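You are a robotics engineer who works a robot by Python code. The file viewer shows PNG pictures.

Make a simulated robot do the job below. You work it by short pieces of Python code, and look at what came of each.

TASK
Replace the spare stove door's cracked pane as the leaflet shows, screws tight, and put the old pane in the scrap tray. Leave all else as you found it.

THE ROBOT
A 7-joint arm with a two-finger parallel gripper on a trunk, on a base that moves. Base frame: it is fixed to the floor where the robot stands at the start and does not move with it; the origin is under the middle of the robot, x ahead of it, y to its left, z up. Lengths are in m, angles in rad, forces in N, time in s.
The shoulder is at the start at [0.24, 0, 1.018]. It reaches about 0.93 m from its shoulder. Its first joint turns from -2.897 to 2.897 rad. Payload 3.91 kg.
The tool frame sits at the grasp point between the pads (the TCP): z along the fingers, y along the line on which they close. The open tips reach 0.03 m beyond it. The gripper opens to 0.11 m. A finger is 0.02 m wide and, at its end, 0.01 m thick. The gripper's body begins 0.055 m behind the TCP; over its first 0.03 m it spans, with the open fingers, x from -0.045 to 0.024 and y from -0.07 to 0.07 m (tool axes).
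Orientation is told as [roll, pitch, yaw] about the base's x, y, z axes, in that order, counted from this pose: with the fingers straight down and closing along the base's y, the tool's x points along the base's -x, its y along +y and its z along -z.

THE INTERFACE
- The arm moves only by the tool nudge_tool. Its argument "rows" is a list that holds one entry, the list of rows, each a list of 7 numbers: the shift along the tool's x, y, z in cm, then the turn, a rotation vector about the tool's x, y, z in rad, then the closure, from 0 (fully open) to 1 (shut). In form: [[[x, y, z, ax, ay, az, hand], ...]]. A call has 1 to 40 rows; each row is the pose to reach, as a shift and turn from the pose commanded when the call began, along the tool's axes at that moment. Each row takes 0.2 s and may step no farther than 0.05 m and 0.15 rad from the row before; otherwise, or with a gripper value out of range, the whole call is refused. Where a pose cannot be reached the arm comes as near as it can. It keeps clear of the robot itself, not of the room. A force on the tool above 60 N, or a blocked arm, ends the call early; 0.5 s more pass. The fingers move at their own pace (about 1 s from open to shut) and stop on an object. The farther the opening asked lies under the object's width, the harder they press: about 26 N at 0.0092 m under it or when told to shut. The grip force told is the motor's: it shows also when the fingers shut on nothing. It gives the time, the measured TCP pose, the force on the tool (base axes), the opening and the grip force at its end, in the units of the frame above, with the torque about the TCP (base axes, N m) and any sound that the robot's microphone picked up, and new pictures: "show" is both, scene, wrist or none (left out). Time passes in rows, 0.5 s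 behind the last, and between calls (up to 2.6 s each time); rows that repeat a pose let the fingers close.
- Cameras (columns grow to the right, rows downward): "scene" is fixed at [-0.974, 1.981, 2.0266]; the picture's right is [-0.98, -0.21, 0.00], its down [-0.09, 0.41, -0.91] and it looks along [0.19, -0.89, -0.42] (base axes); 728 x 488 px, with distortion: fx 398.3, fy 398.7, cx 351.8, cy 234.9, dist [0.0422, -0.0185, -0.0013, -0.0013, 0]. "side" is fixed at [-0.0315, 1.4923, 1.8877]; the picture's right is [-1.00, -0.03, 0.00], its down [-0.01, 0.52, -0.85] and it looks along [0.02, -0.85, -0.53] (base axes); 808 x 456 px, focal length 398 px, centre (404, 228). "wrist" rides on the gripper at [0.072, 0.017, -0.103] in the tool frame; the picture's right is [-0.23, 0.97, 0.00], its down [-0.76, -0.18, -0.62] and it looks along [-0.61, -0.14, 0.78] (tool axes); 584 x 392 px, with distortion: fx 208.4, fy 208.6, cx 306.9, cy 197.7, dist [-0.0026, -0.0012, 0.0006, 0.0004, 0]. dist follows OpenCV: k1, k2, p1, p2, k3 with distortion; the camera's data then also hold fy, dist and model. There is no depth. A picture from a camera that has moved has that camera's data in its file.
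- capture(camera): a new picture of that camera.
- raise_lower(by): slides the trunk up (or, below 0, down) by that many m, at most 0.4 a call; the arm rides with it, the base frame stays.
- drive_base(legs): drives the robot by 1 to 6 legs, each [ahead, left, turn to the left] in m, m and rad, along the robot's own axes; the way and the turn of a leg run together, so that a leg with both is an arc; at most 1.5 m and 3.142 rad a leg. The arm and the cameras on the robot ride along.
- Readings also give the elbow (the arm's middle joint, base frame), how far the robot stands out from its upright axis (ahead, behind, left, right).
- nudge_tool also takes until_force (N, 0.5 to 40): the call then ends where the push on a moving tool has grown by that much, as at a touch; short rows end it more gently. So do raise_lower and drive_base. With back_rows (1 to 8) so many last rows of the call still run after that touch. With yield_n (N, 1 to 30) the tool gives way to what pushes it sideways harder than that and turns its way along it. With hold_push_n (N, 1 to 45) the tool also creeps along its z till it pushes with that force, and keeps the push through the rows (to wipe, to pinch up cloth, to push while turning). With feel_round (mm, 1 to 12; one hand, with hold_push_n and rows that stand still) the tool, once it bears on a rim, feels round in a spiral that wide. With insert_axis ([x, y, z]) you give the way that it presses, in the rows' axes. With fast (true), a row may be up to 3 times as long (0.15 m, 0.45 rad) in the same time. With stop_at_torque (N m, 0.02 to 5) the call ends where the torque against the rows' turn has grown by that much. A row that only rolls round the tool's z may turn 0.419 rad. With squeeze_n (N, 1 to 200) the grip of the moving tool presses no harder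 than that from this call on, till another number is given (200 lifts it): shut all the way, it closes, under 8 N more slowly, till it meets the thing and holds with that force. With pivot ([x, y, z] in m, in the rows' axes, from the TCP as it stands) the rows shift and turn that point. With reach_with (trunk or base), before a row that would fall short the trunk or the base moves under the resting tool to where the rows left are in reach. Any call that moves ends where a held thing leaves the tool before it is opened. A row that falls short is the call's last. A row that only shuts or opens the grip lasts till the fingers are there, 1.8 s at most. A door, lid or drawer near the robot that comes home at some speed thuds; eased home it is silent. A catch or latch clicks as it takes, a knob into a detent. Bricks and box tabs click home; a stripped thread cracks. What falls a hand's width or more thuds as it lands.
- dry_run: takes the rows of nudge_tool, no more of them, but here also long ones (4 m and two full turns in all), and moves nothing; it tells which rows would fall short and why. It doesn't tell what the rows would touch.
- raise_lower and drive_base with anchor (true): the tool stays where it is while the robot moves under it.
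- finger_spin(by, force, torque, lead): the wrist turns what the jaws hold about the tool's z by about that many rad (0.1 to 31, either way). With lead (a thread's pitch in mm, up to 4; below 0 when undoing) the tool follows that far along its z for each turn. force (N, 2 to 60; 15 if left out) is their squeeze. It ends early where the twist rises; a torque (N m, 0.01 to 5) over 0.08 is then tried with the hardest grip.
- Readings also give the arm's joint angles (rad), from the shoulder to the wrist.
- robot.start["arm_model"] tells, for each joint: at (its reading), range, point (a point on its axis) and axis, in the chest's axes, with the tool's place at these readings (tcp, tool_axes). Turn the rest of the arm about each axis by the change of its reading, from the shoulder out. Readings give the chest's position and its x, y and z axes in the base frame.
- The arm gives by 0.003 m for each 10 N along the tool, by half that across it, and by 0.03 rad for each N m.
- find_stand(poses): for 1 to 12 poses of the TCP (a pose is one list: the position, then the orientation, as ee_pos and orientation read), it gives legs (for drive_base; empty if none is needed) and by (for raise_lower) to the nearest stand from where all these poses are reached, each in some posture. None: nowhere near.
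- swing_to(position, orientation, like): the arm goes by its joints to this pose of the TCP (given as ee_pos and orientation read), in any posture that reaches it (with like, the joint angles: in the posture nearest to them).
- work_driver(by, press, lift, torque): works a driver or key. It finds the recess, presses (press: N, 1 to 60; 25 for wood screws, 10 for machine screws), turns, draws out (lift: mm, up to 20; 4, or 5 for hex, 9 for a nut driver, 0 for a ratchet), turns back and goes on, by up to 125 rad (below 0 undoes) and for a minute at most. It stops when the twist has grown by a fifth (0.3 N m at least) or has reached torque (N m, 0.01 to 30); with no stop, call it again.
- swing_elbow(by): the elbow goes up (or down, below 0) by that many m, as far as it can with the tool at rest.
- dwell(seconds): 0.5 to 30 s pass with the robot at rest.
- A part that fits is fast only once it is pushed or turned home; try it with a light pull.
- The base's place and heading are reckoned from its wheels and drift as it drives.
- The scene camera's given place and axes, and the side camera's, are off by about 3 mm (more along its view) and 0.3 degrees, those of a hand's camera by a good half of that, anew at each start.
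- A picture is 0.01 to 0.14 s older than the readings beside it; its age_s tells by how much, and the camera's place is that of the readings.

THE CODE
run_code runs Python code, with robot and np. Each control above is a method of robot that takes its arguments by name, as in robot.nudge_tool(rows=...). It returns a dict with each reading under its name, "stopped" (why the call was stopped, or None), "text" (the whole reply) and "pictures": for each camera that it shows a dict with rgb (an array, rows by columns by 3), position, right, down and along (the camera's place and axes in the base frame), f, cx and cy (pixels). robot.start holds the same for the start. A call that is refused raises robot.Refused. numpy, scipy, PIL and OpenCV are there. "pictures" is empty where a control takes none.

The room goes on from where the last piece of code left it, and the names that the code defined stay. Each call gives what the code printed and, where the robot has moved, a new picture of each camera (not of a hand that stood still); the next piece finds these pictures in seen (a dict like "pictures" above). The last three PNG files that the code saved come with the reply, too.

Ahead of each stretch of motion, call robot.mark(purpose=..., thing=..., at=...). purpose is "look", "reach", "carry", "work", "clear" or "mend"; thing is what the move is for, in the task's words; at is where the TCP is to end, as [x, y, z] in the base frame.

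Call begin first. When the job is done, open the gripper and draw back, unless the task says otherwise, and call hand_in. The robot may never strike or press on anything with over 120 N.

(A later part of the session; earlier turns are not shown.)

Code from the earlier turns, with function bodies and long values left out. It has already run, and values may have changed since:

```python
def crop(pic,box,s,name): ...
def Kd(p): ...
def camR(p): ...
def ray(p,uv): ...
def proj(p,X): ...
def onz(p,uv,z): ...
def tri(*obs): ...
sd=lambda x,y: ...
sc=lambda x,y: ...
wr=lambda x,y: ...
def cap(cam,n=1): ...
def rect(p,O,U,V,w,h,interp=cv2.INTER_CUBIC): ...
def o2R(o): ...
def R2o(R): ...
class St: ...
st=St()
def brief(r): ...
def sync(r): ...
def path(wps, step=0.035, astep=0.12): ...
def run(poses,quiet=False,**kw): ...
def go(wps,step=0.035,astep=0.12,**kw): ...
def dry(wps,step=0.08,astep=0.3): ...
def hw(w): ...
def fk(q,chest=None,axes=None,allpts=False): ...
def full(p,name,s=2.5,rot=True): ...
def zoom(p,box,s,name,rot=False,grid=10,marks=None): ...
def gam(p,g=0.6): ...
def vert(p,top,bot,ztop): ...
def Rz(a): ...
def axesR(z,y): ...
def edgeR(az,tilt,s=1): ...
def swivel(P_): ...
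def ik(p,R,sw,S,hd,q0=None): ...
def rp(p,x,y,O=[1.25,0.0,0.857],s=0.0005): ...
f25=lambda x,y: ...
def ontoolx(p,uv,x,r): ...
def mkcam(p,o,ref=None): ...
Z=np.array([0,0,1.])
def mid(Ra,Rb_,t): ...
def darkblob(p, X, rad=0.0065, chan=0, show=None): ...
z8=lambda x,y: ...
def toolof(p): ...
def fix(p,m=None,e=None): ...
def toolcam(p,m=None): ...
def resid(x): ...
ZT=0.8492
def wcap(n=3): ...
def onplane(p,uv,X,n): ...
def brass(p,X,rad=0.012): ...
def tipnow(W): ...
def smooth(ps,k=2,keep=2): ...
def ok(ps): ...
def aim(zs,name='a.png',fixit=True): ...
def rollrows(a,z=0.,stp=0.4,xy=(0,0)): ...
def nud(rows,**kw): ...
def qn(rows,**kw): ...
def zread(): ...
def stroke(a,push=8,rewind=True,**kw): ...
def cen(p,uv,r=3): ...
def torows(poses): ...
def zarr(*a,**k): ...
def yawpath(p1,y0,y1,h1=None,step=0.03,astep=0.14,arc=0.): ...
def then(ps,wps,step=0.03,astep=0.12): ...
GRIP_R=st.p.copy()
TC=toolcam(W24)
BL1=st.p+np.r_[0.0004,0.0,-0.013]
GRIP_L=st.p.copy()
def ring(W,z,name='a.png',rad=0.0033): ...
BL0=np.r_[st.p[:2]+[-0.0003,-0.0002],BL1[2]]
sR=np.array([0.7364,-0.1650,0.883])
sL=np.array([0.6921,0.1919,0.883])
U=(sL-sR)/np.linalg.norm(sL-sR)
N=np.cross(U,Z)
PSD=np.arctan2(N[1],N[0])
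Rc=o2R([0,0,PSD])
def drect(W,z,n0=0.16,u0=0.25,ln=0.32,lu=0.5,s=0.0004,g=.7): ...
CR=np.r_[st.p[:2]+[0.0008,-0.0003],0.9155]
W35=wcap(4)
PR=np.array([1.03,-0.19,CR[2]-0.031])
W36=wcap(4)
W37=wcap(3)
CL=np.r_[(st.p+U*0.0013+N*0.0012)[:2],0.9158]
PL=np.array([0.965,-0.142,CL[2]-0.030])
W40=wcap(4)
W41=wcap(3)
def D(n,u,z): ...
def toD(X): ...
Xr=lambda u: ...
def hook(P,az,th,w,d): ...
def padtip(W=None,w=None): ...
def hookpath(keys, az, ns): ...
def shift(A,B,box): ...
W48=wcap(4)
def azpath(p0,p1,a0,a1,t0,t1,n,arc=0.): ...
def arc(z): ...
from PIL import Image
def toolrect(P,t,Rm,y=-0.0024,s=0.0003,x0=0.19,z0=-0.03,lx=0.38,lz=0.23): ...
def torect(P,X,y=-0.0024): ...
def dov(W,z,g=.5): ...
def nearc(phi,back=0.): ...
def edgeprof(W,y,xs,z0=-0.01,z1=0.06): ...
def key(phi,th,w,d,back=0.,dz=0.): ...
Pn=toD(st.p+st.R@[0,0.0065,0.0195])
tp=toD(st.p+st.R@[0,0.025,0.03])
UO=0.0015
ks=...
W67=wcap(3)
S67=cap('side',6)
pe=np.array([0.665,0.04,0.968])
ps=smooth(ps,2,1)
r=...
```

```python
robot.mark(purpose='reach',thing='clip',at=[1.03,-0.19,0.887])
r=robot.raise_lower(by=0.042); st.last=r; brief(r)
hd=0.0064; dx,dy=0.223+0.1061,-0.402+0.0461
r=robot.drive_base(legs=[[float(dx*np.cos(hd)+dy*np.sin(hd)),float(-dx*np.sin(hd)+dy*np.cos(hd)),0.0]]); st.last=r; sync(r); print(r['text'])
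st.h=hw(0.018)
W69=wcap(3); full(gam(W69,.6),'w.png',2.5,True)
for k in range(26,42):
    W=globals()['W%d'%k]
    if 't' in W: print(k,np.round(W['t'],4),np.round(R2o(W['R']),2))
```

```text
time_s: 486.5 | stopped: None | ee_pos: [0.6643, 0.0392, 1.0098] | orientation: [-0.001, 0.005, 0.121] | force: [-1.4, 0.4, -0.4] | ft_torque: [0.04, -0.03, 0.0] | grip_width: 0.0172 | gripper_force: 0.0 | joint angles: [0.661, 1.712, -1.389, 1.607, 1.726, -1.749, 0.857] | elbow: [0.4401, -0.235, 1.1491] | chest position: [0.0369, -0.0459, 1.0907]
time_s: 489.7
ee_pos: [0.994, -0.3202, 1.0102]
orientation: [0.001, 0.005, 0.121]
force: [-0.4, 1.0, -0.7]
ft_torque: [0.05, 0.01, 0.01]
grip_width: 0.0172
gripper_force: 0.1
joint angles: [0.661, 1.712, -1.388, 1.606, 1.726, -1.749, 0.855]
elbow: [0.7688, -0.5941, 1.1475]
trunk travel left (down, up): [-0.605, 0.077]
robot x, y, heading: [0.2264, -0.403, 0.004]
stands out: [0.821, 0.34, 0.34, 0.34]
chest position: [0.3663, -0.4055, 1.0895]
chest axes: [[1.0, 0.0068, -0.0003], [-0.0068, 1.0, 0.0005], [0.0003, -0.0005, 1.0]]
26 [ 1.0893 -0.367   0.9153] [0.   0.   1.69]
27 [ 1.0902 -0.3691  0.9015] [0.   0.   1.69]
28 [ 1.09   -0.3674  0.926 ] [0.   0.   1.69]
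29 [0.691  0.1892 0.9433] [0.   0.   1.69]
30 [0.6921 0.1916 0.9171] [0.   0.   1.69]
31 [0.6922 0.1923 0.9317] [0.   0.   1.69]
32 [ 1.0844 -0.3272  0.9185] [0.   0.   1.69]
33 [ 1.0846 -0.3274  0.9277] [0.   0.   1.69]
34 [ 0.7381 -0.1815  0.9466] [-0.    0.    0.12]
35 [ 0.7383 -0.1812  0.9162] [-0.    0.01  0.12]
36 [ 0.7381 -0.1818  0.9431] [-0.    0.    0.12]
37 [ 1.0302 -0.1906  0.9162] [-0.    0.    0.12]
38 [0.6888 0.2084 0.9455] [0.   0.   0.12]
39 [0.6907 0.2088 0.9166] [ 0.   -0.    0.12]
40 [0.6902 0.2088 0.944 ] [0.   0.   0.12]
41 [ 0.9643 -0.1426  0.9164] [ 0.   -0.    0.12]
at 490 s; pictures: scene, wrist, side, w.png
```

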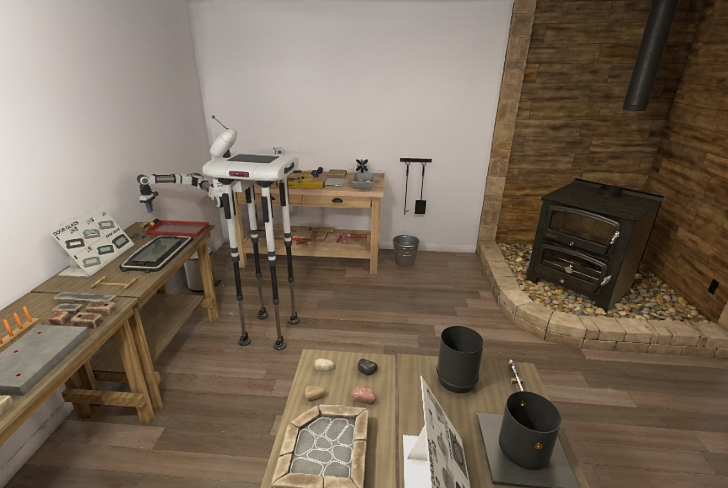

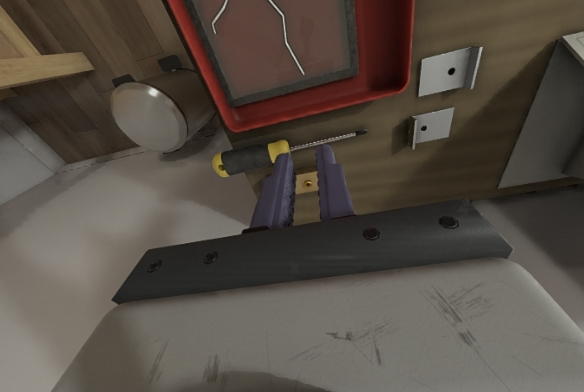

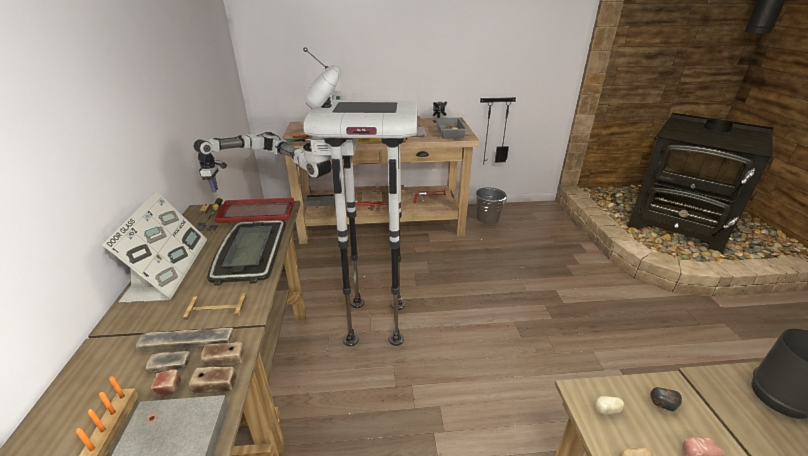

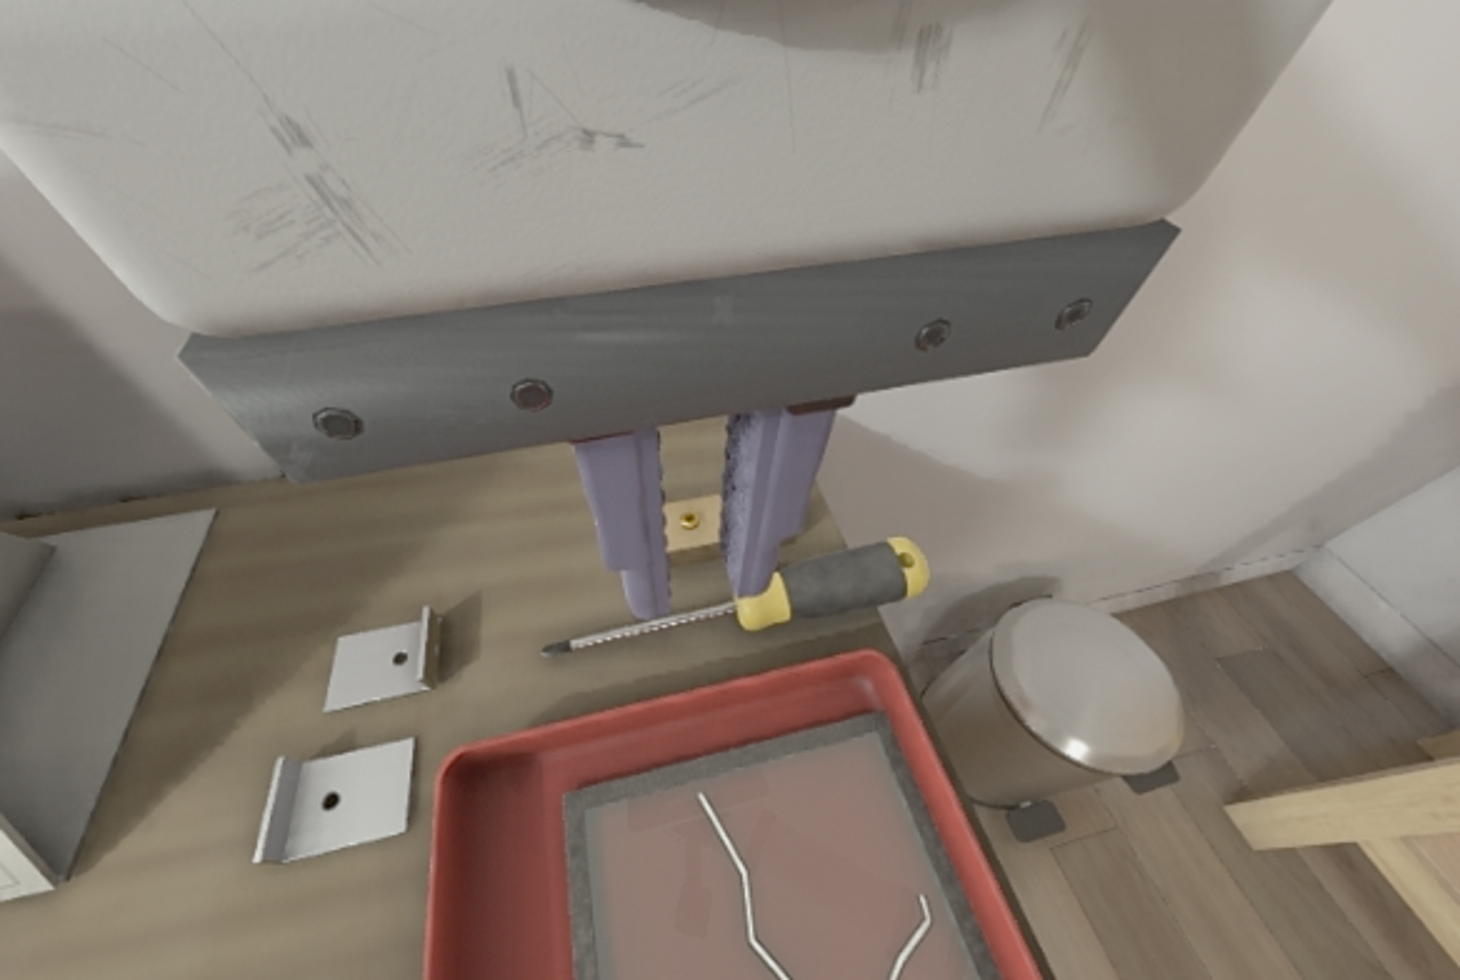

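```python
def top(W,c,z,l=0.1,s=0.0002,g=.7):
    n=int(round(l/s)); return rect(gam(W,g),np.r_[c[:2],z]+N*l/2+U*l/2,-U*l,-N*l,n,n)
Image.fromarray(np.vstack([np.hstack([top(W69,PR,ZT+.0025),top(W37,PR,ZT+.0025)]),np.hstack([top(W69,PL,ZT+.0025),top(W41,PL,ZT+.0025)])])).save('w.png')
```

```text
at 490 s; pictures: w.png
```

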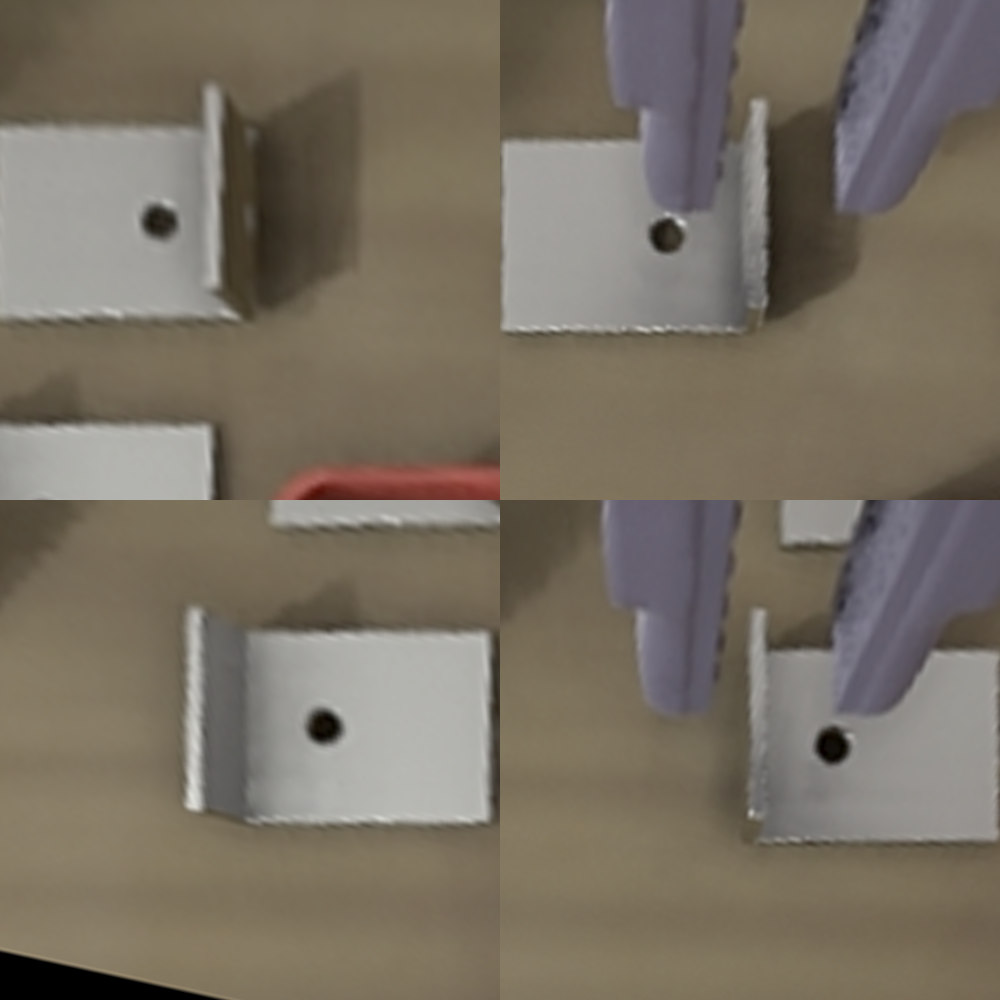

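```python
DR=N*0.0035+U*0.0016
g=PR+DR+N*0.0015; g[2]=0.9162
robot.mark(purpose='reach',thing='clip',at=[float(g[0]),float(g[1]),0.887])
ps=smooth(path([(g+Z*0.025,Rc,hw(0.018)),(g,Rc,None,0.0125)],0.03),2,1)
r=run(ps)
W70=wcap(3)
Image.fromarray(np.hstack([top(W70,g,ZT+.0025),top(W37,PR,ZT+.0025)])).save('w.png')
_,X=darkblob(W70,np.r_[g[:2],ZT+.0025]+U*0.0165,0.005); print(X,(X-W70['t'])@N,(X-W70['t'])@U,W70['t']-g)
_,X=darkblob(W37,np.r_[PR[:2],ZT+.0025]+U*0.0165+N*0.003,0.005); print(X,(X-W37['t'])@N,(X-W37['t'])@U)
```

```text
time_s: 491.7 | stopped: None | ee_pos: [1.0325, -0.1886, 0.9167] | orientation: [0.0, 0.0, 0.123] | force: [-0.2, -0.6, 0.2] | ft_torque: [0.0, -0.02, -0.02] | grip_width: 0.0172 | gripper_force: 0.1 | joint angles: [0.309, 1.599, -1.522, 1.333, 1.587, -1.627, 0.911] | elbow: [0.8182, -0.4782, 1.1007] | chest position: [0.3647, -0.4053, 1.09]
   joints allow a turn about the tool's z of : [2.094, -3.84]
[ 1.0321 -0.1733  0.8517] 0.001957265151220533 0.014548948549506623 [-0.0028 -0.0002  0.0011]
[ 1.0306 -0.173   0.8517] 0.002615031517227281 0.017403599765033955
at 492 s; pictures: scene, wrist, side, w.png
```

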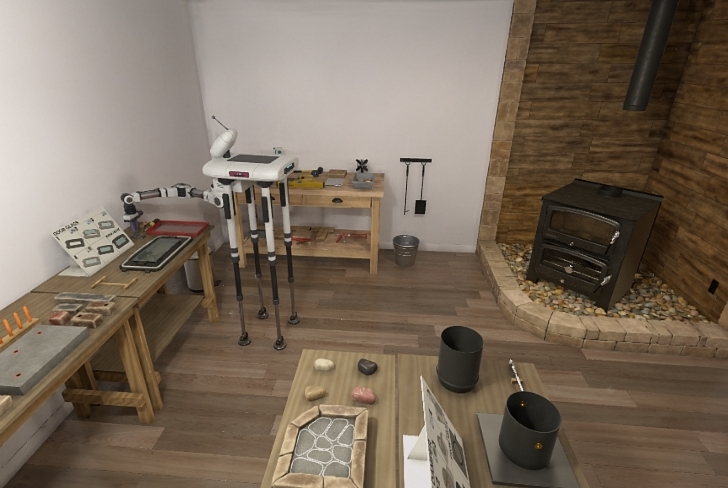

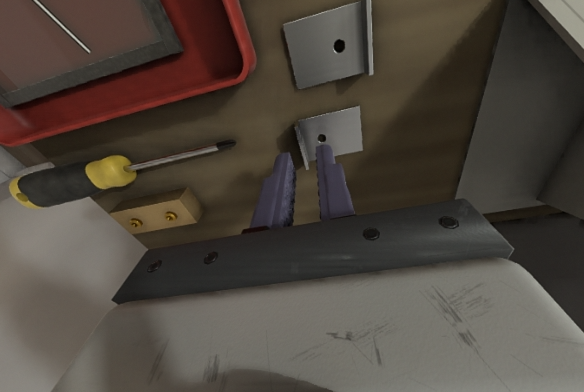

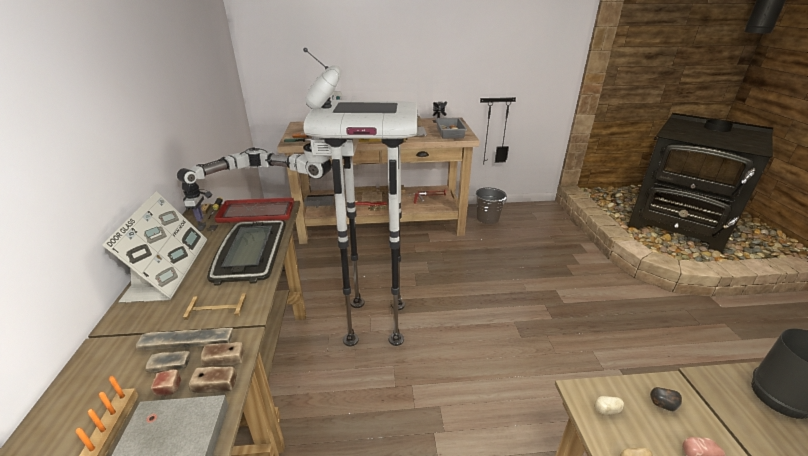

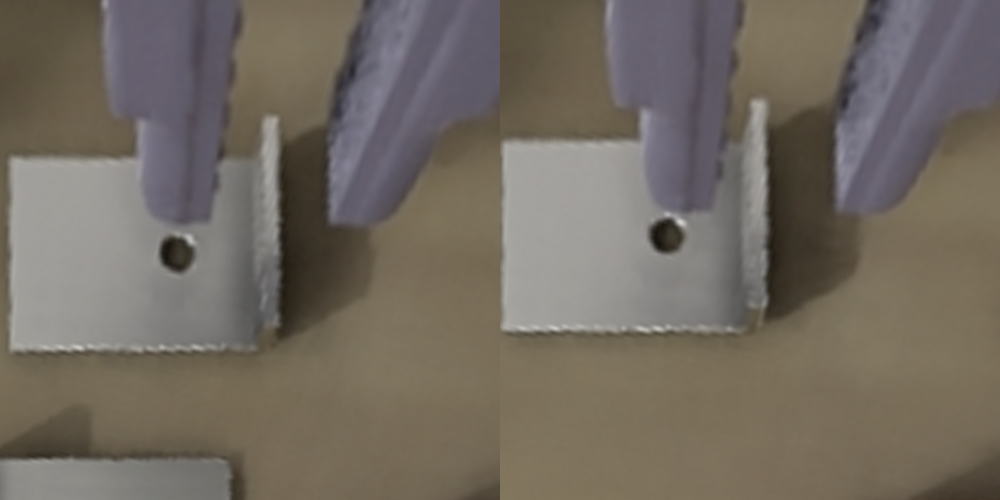

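```python
g2=g-U*0.0027; g2[2]=0.8865
r=run(path([(g2+Z*0.018,None,None,0.012),(g2,None,None,0.009)])+[(g2,Rc,1.0)])
W71=wcap(2)
if 0.001<r['grip_width']<0.005:
    robot.mark(purpose='carry',thing='clip',at=[float(x) for x in CR])
    hv=CR+np.array([0.0035,0,0])+N*0.016+Z*0.028
    ps=smooth(path([(g2+Z*0.02,None,None,0.01),(g2+Z*0.065-N*0.02,None,None),(hv+N*0.05+Z*0.012,None,None),(hv,None,None,0.02)],0.033),2,2)
    r=run(ps)
    W72=wcap(3)
    Image.fromarray(np.hstack([top(W72,sR,0.8805,0.12),top(W36,sR,0.8805,0.12)])).save('w.png')
    Image.fromarray(np.hstack([zarr(gam(W,.7),(270,90,390,190),5) for W in (W71,W72,W36)])).save('w2.png')
```

```text
time_s: 493.6 | stopped: None | ee_pos: [1.0337, -0.191, 0.8859] | orientation: [0.0, 0.002, 0.123] | force: [-0.5, 0.3, -0.2] | ft_torque: [-0.01, 0.02, 0.01] | grip_width: 0.002 | gripper_force: 25.8 | joint angles: [0.316, 1.555, -1.557, 1.34, 1.553, -1.581, 0.908] | elbow: [0.8164, -0.4821, 1.088] | chest position: [0.3656, -0.4059, 1.0939]
   joints allow a turn about the tool's z of : [2.094, -3.84]
time_s: 496.9 | stopped: None | ee_pos: [0.7581, -0.1797, 0.9429] | orientation: [0.0, 0.002, 0.123] | force: [0.4, 0.1, -0.5] | ft_torque: [0.02, -0.02, 0.01] | grip_width: 0.002 | gripper_force: 25.6 | joint angles: [0.483, 1.653, -1.435, 2.25, 1.721, -1.625, 1.66] | elbow: [0.8012, -0.5383, 1.124] | chest position: [0.3662, -0.4062, 1.0896]
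   joints allow a turn about the tool's z of : [1.396, -4.538]
at 497 s; pictures: scene, wrist, side, w.png, w2.png
```

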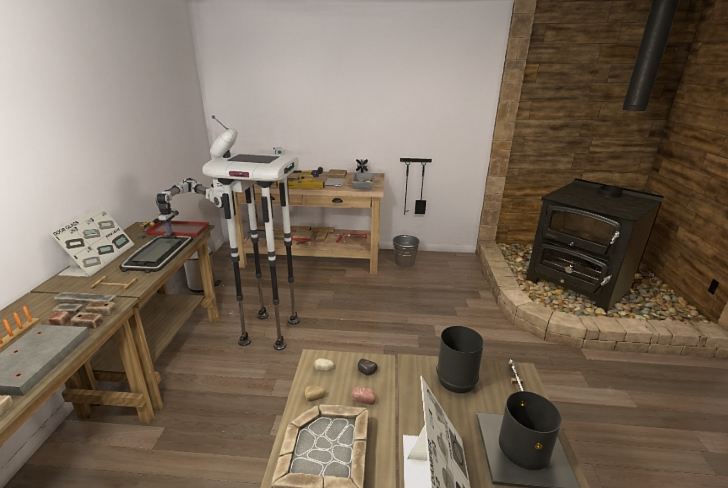

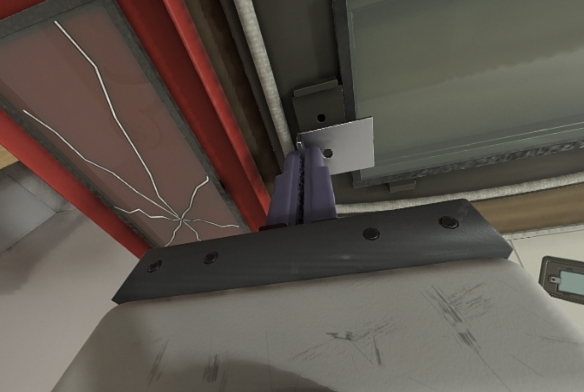

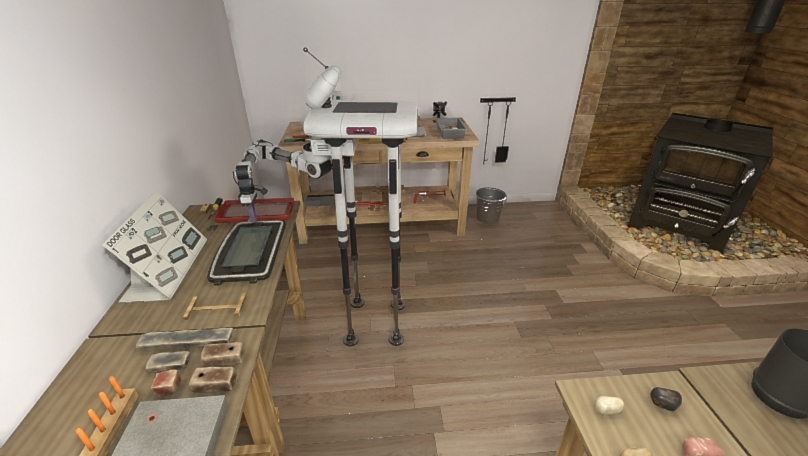

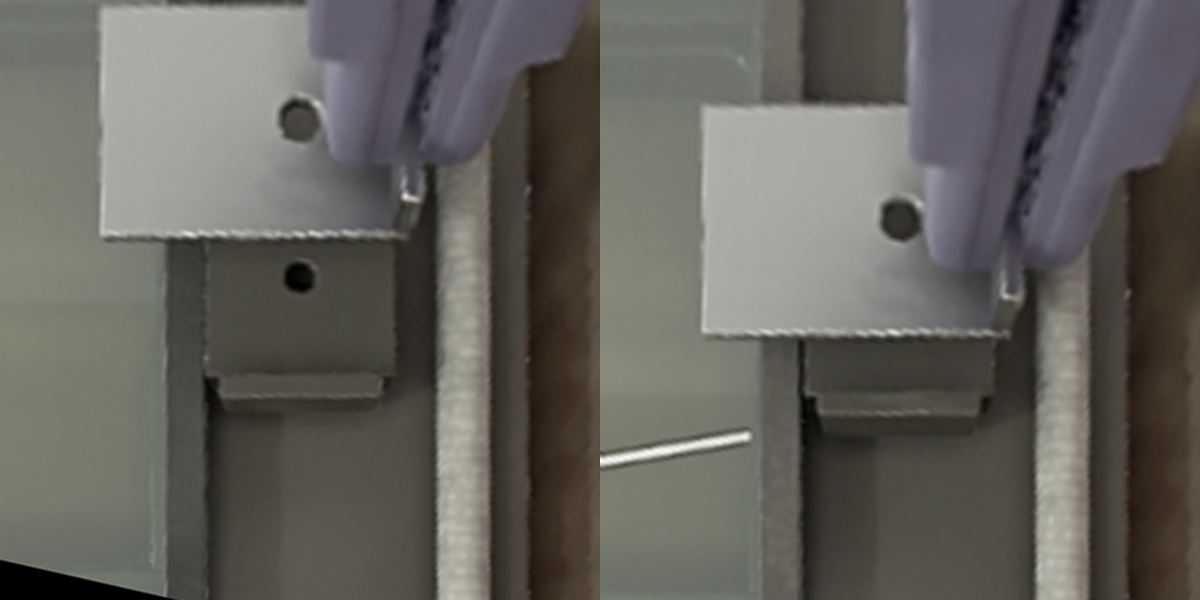

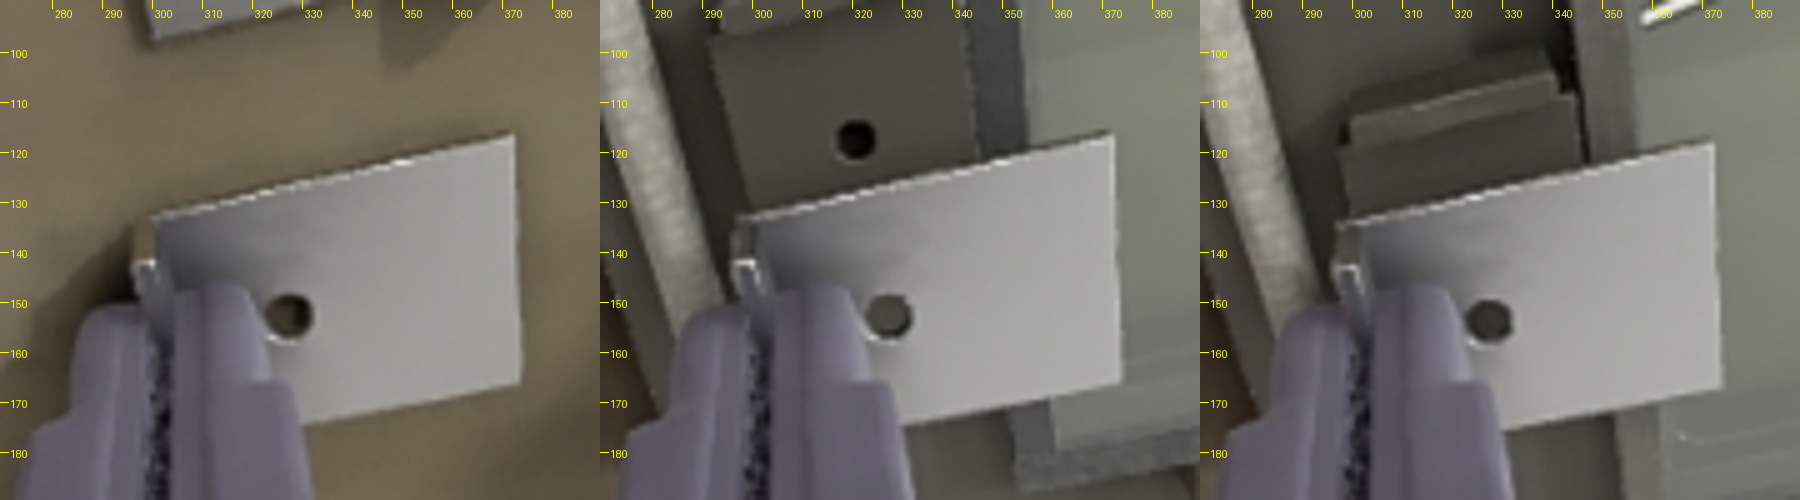

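```python
Image.fromarray(np.hstack([top(W72,sR+N*0.0045+U*0.04,0.8805,0.22,0.0003),top(W36,sR+U*0.04,0.8805,0.22,0.0003)])).save('w.png')
_,hB=darkblob(W72,np.r_[sR[:2],0.8805]+N*0.005,0.005); print('boss hole',hB,hB-sR)
def cliphole(W,zt,side):
    X=W['t']+W['R']@[0,side*0.0165,zt]; 
    _,X=darkblob(W,X,0.0048); return X,W['R'].T@(X-W['t'])
print(cliphole(W72,0.8862-ZT-0.0025,1),cliphole(W36,0.916-0.883,1),W72['t'],st.p)
print(onplane(TC,(327,152.3),[0,0,0.0342],[0,0,1]),onplane(TC,(327,153.3),[0,0,0.033],[0,0,1]))
```

```text
boss hole [ 0.7408 -0.1642  0.8805] [ 0.0044  0.0008 -0.0025]
(array([ 0.7572, -0.1623,  0.9093]), array([-0.0012,  0.0171,  0.0345])) (array([ 0.7371, -0.1649,  0.9101]), array([-0.0012,  0.017 ,  0.033 ])) [ 0.7582 -0.1794  0.9438] [ 0.7586 -0.1794  0.9435]
[-0.0007  0.0171  0.0342] [-0.0009  0.017   0.033 ]
at 497 s; pictures: w.png
```

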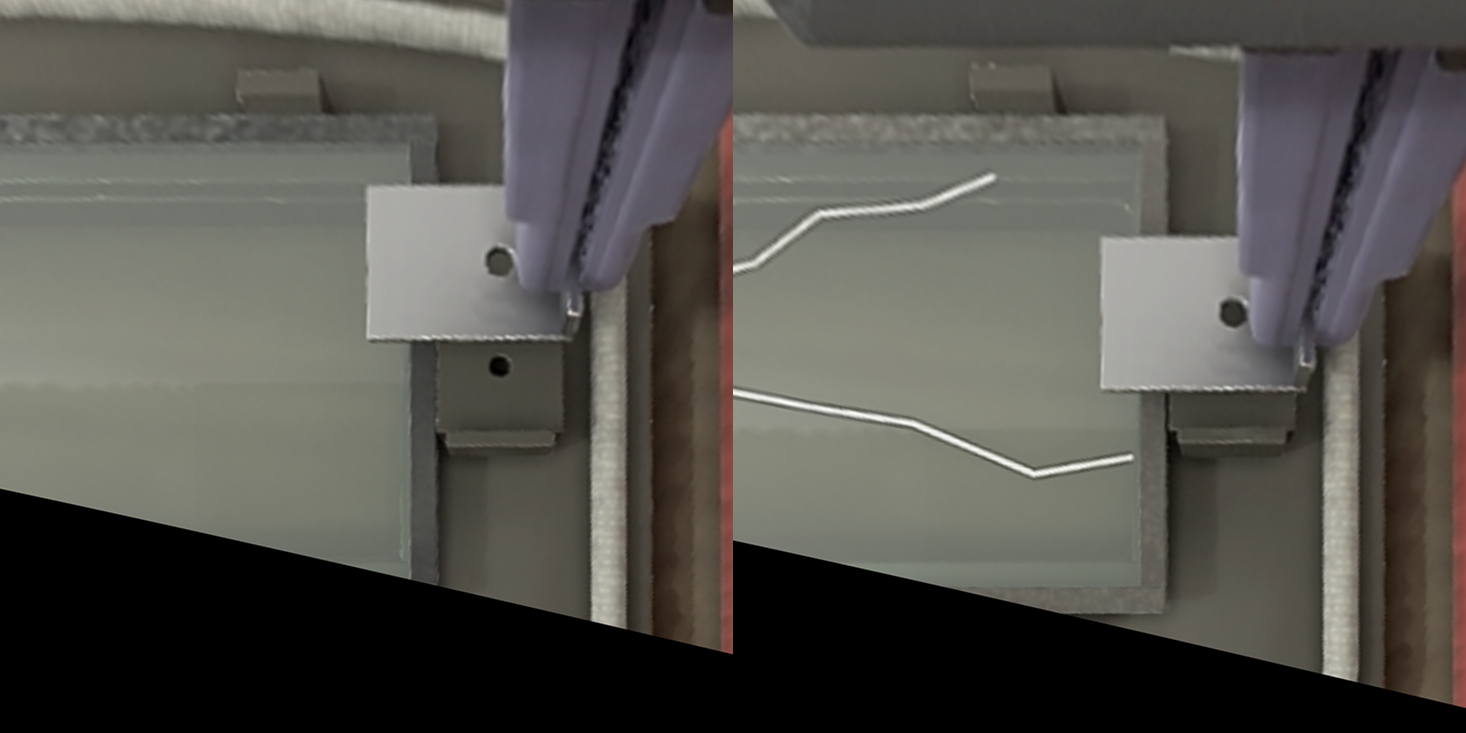

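```python
g=np.array([0.7426,-0.1811,0.9175])
robot.mark(purpose='carry',thing='clip',at=[float(x) for x in g])
r=go([(g+Z*0.012,None,None,0.012),(g+Z*0.006,None,None,0.006)])
r=go([(g-Z*0.002,None,None,0.002)],until_force=2.5)
W73=wcap(3); print(W73['t'],cliphole(W73,0.0345,1))
Image.fromarray(np.hstack([top(W73,hB,0.883,0.07,0.0001,.5),top(W35,sR,0.883,0.07,0.0001,.5)])).save('w.png')
```

```text
time_s: 497.8 | stopped: None | ee_pos: [0.7422, -0.1812, 0.9237] | orientation: [-0.001, 0.002, 0.123] | force: [-0.3, 0.3, -1.0] | ft_torque: [0.0, 0.01, -0.01] | grip_width: 0.002 | gripper_force: 25.7 | joint angles: [0.483, 1.628, -1.477, 2.302, 1.679, -1.604, 1.707] | elbow: [0.7992, -0.5398, 1.1135] | chest position: [0.3662, -0.4062, 1.0896]
   joints allow a turn about the tool's z of : [1.222, -4.712]
time_s: 499.0 | stopped: None | ee_pos: [0.7431, -0.1817, 0.9176] | orientation: [-0.001, 0.002, 0.123] | force: [1.1, 0.1, -1.5] | ft_torque: [0.0, -0.01, -0.01] | grip_width: 0.002 | gripper_force: 25.9 | joint angles: [0.483, 1.63, -1.501, 2.304, 1.663, -1.585, 1.707] | elbow: [0.7992, -0.5398, 1.1135] | chest position: [0.3661, -0.4062, 1.0896]
   joints allow a turn about the tool's z of : [1.222, -4.712]
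[ 0.7415 -0.1827  0.9173] (array([ 0.7406, -0.1654,  0.8828]), array([-0.0012,  0.0173,  0.0345]))
at 499 s; pictures: scene, wrist, side, w.png
```

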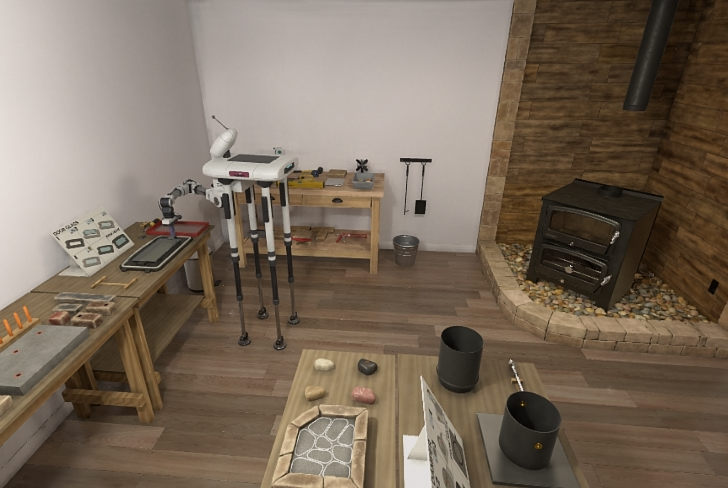

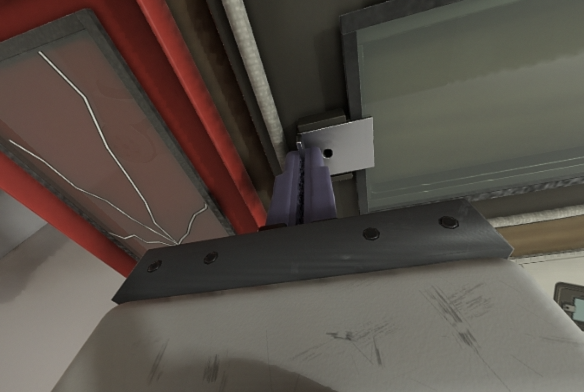

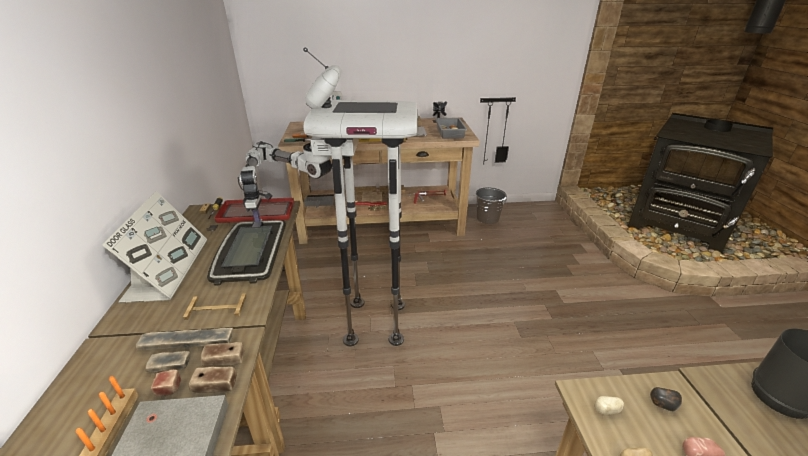

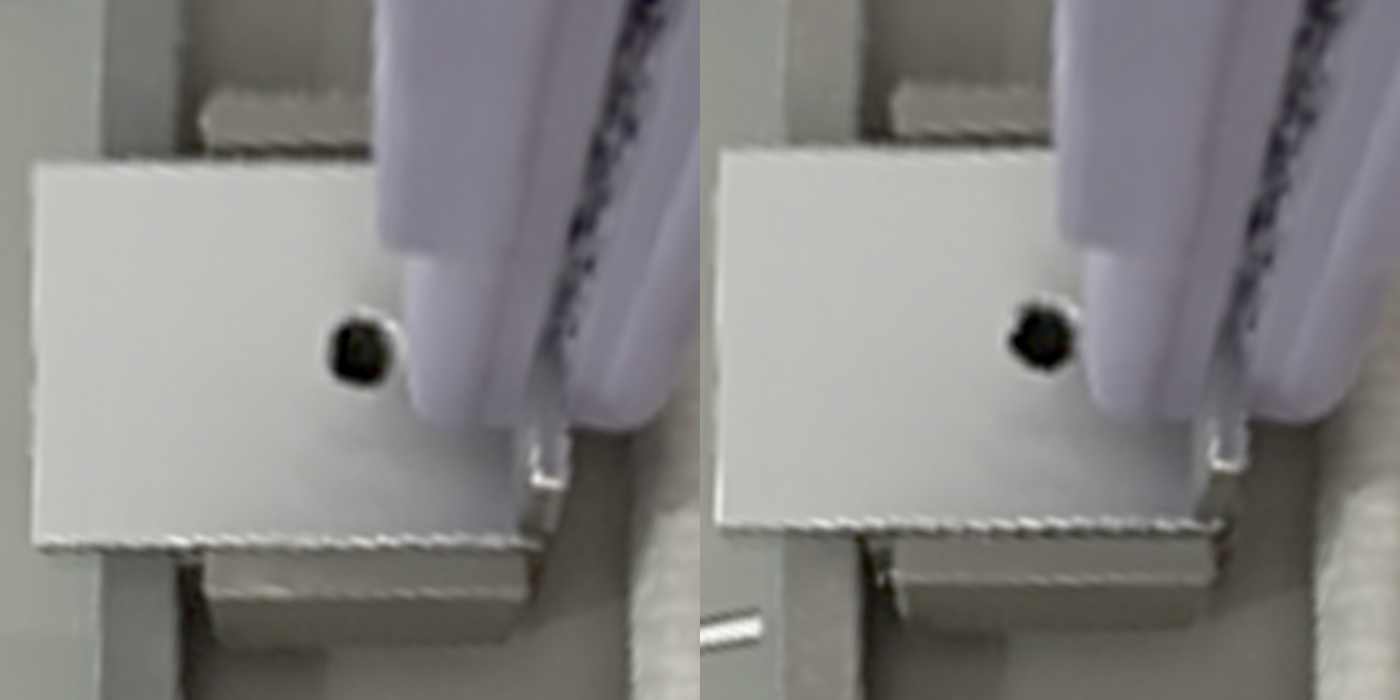

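```python
g0=st.p-Z*0.0008
robot.mark(purpose='clear',thing='clip',at=[float(x) for x in g0+Z*0.03])
r=run([(g0,Rc,1.0),(g0,Rc,hw(0.018)),(g0+Z*0.01,Rc,hw(0.018)),(g0+Z*0.03,Rc,hw(0.018))])
W74=wcap(2)
g=PL+np.array([0.0042,-0.0003,0]); g[2]=0.9162
robot.mark(purpose='reach',thing='clip',at=[float(g[0]),float(g[1]),0.887])
ps=smooth(path([(st.p+Z*0.015+N*0.02,None,None),(g+Z*0.025-N*0.015,Rc,None),(g,Rc,None,0.015)],0.035),2,1)
r=run(ps)
W75=wcap(3)
Image.fromarray(np.hstack([top(W74,hB,0.883),top(W75,g,ZT+.0025),top(W41,PL,ZT+.0025)])).save('w.png')
_,X=darkblob(W75,np.r_[g[:2],ZT+.0025]-U*0.0165,0.005); print(X,(X-W75['t'])@N,(X-W75['t'])@U,W75['t']-g)
_,X=darkblob(W41,np.r_[PL[:2],ZT+.0025]-U*0.0165,0.005); print(X,(X-W41['t'])@N,(X-W41['t'])@U)
print(darkblob(W74,np.r_[hB[:2],0.883],0.005))
```

```text
time_s: 500.5 | stopped: None | ee_pos: [0.7422, -0.1813, 0.9448] | orientation: [0.0, 0.0, 0.123] | force: [0.0, -0.9, 0.1] | ft_torque: [0.0, 0.0, 0.01] | grip_width: 0.0181 | gripper_force: 0.1 | joint angles: [0.483, 1.658, -1.424, 2.293, 1.733, -1.621, 1.703] | elbow: [0.7995, -0.5383, 1.1253] | chest position: [0.3661, -0.4062, 1.0896]
   joints allow a turn about the tool's z of : [1.396, -4.712]
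time_s: 502.8 | stopped: None | ee_pos: [0.9693, -0.1423, 0.9165] | orientation: [-0.001, 0.002, 0.124] | force: [-0.6, 0.0, -0.3] | ft_torque: [0.0, -0.01, -0.01] | grip_width: 0.0181 | gripper_force: 0.1 | joint angles: [0.291, 1.607, -1.531, 1.527, 1.607, -1.614, 1.121] | elbow: [0.82, -0.4733, 1.1058] | chest position: [0.366, -0.4063, 1.0901]
   joints allow a turn about the tool's z of : [1.92, -4.014]
[ 0.9726 -0.1584  0.8517] 0.0014124548774058494 -0.01563418341734834 [ 0.0001 -0.0007  0.0011]
[ 0.9679 -0.1582  0.8517] 0.0015717606451792485 -0.015954222911415863
((np.float64(324.7715255785574), np.float64(136.75808305666266)), array([ 0.7401, -0.1632,  0.883 ]))
at 503 s; pictures: scene, wrist, side, w.png
```

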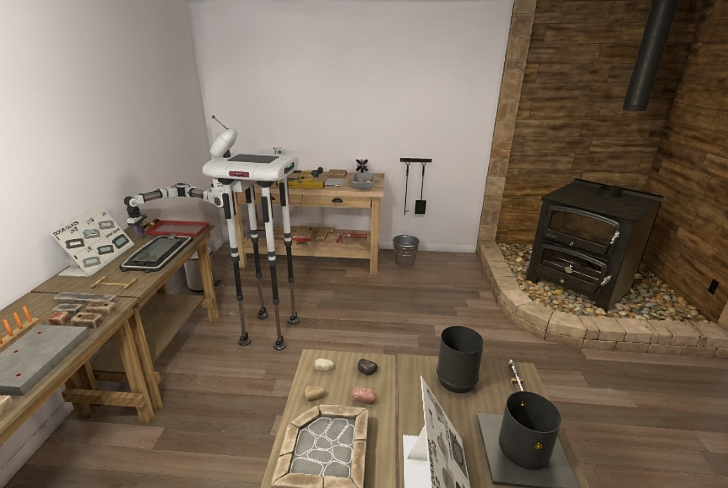

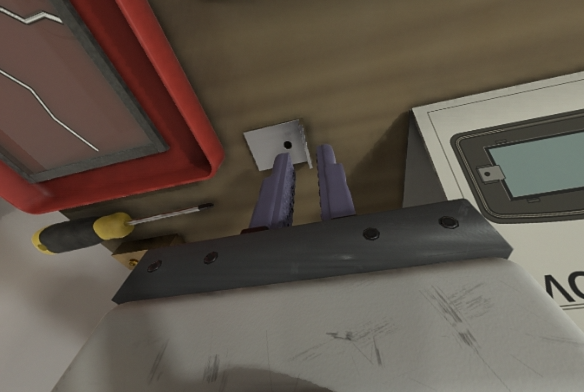

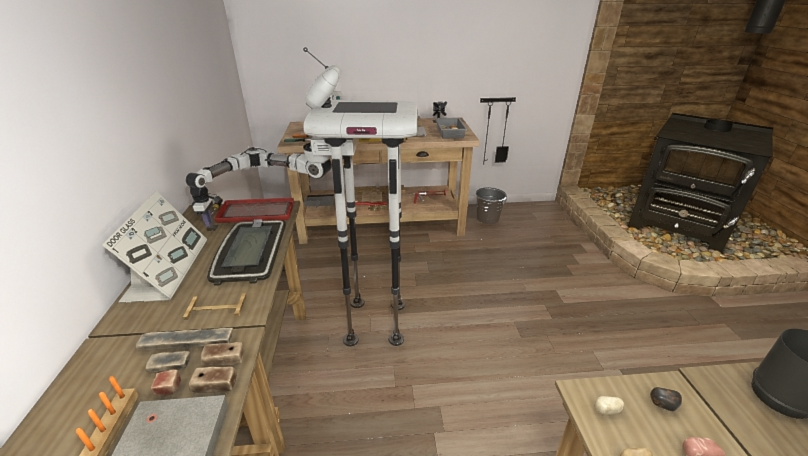

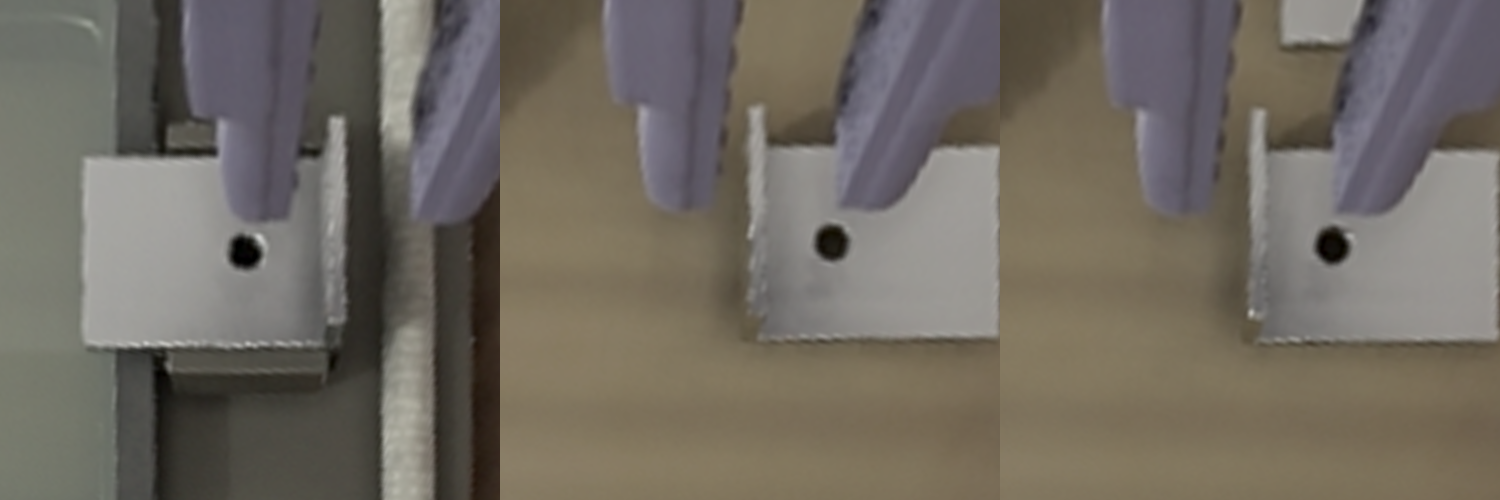

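```python
g2=g+U*0.0003; g2[2]=0.8862
r=run(path([(g2+Z*0.018,None,None,0.012),(g2,None,None,0.009)])+[(g2,Rc,1.0)])
if 0.001<r['grip_width']<0.005:
    DR=np.array([0.0042,0.0003,0])
    robot.mark(purpose='carry',thing='clip',at=[float(x) for x in CL+DR])
    hv=CL+DR+N*0.016+Z*0.028
    ps=smooth(path([(g2+Z*0.02,None,None,0.01),(g2+Z*0.06-N*0.045,None,None),(hv+N*0.025-U*0.04+Z*0.012,None,None),(hv,None,None,0.02)],0.036),2,2)
    r=run(ps)
    W76=wcap(3)
    Image.fromarray(np.hstack([top(W76,sL+DR-U*0.04,0.8805,0.22,0.0003),top(W40,sL-U*0.04,0.8805,0.22,0.0003)])).save('w.png')
    _,hL=darkblob(W76,np.r_[sL[:2],0.8805]+DR,0.005); print('boss hole',hL,hL-sL)
    print(W76['t'],st.p)
    Image.fromarray(np.hstack([zarr(gam(W,.7),(220,100,340,200),6) for W in (W76,W40)])).save('w2.png')
```

```text
time_s: 504.6 | stopped: None | ee_pos: [0.9688, -0.1422, 0.886] | orientation: [-0.001, 0.002, 0.123] | force: [0.4, 0.8, 0.1] | ft_torque: [-0.02, 0.02, 0.01] | grip_width: 0.0022 | gripper_force: 25.3 | joint angles: [0.29, 1.562, -1.559, 1.531, 1.564, -1.583, 1.124] | elbow: [0.82, -0.4713, 1.0892] | chest position: [0.3661, -0.4062, 1.0901]
   joints allow a turn about the tool's z of : [1.745, -4.014]
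time_s: 508.7 | stopped: None | ee_pos: [0.711, 0.2107, 0.9445] | orientation: [-0.001, 0.002, 0.123] | force: [-0.1, 0.2, -1.3] | ft_torque: [0.05, 0.01, 0.03] | grip_width: 0.0023 | gripper_force: 26.4 | joint angles: [-0.684, 1.655, -1.536, 1.0, 1.623, -1.648, 1.573] | elbow: [0.7179, -0.1472, 1.1215] | chest position: [0.3662, -0.4064, 1.0897]
   joints allow a turn about the tool's z of : [1.396, -4.538]
boss hole [0.6972 0.194  0.8805] [ 0.0051  0.0021 -0.0025]
[0.7105 0.2121 0.9453] [0.7112 0.2117 0.9438]
at 509 s; pictures: scene, wrist, side, w.png, w2.png
```

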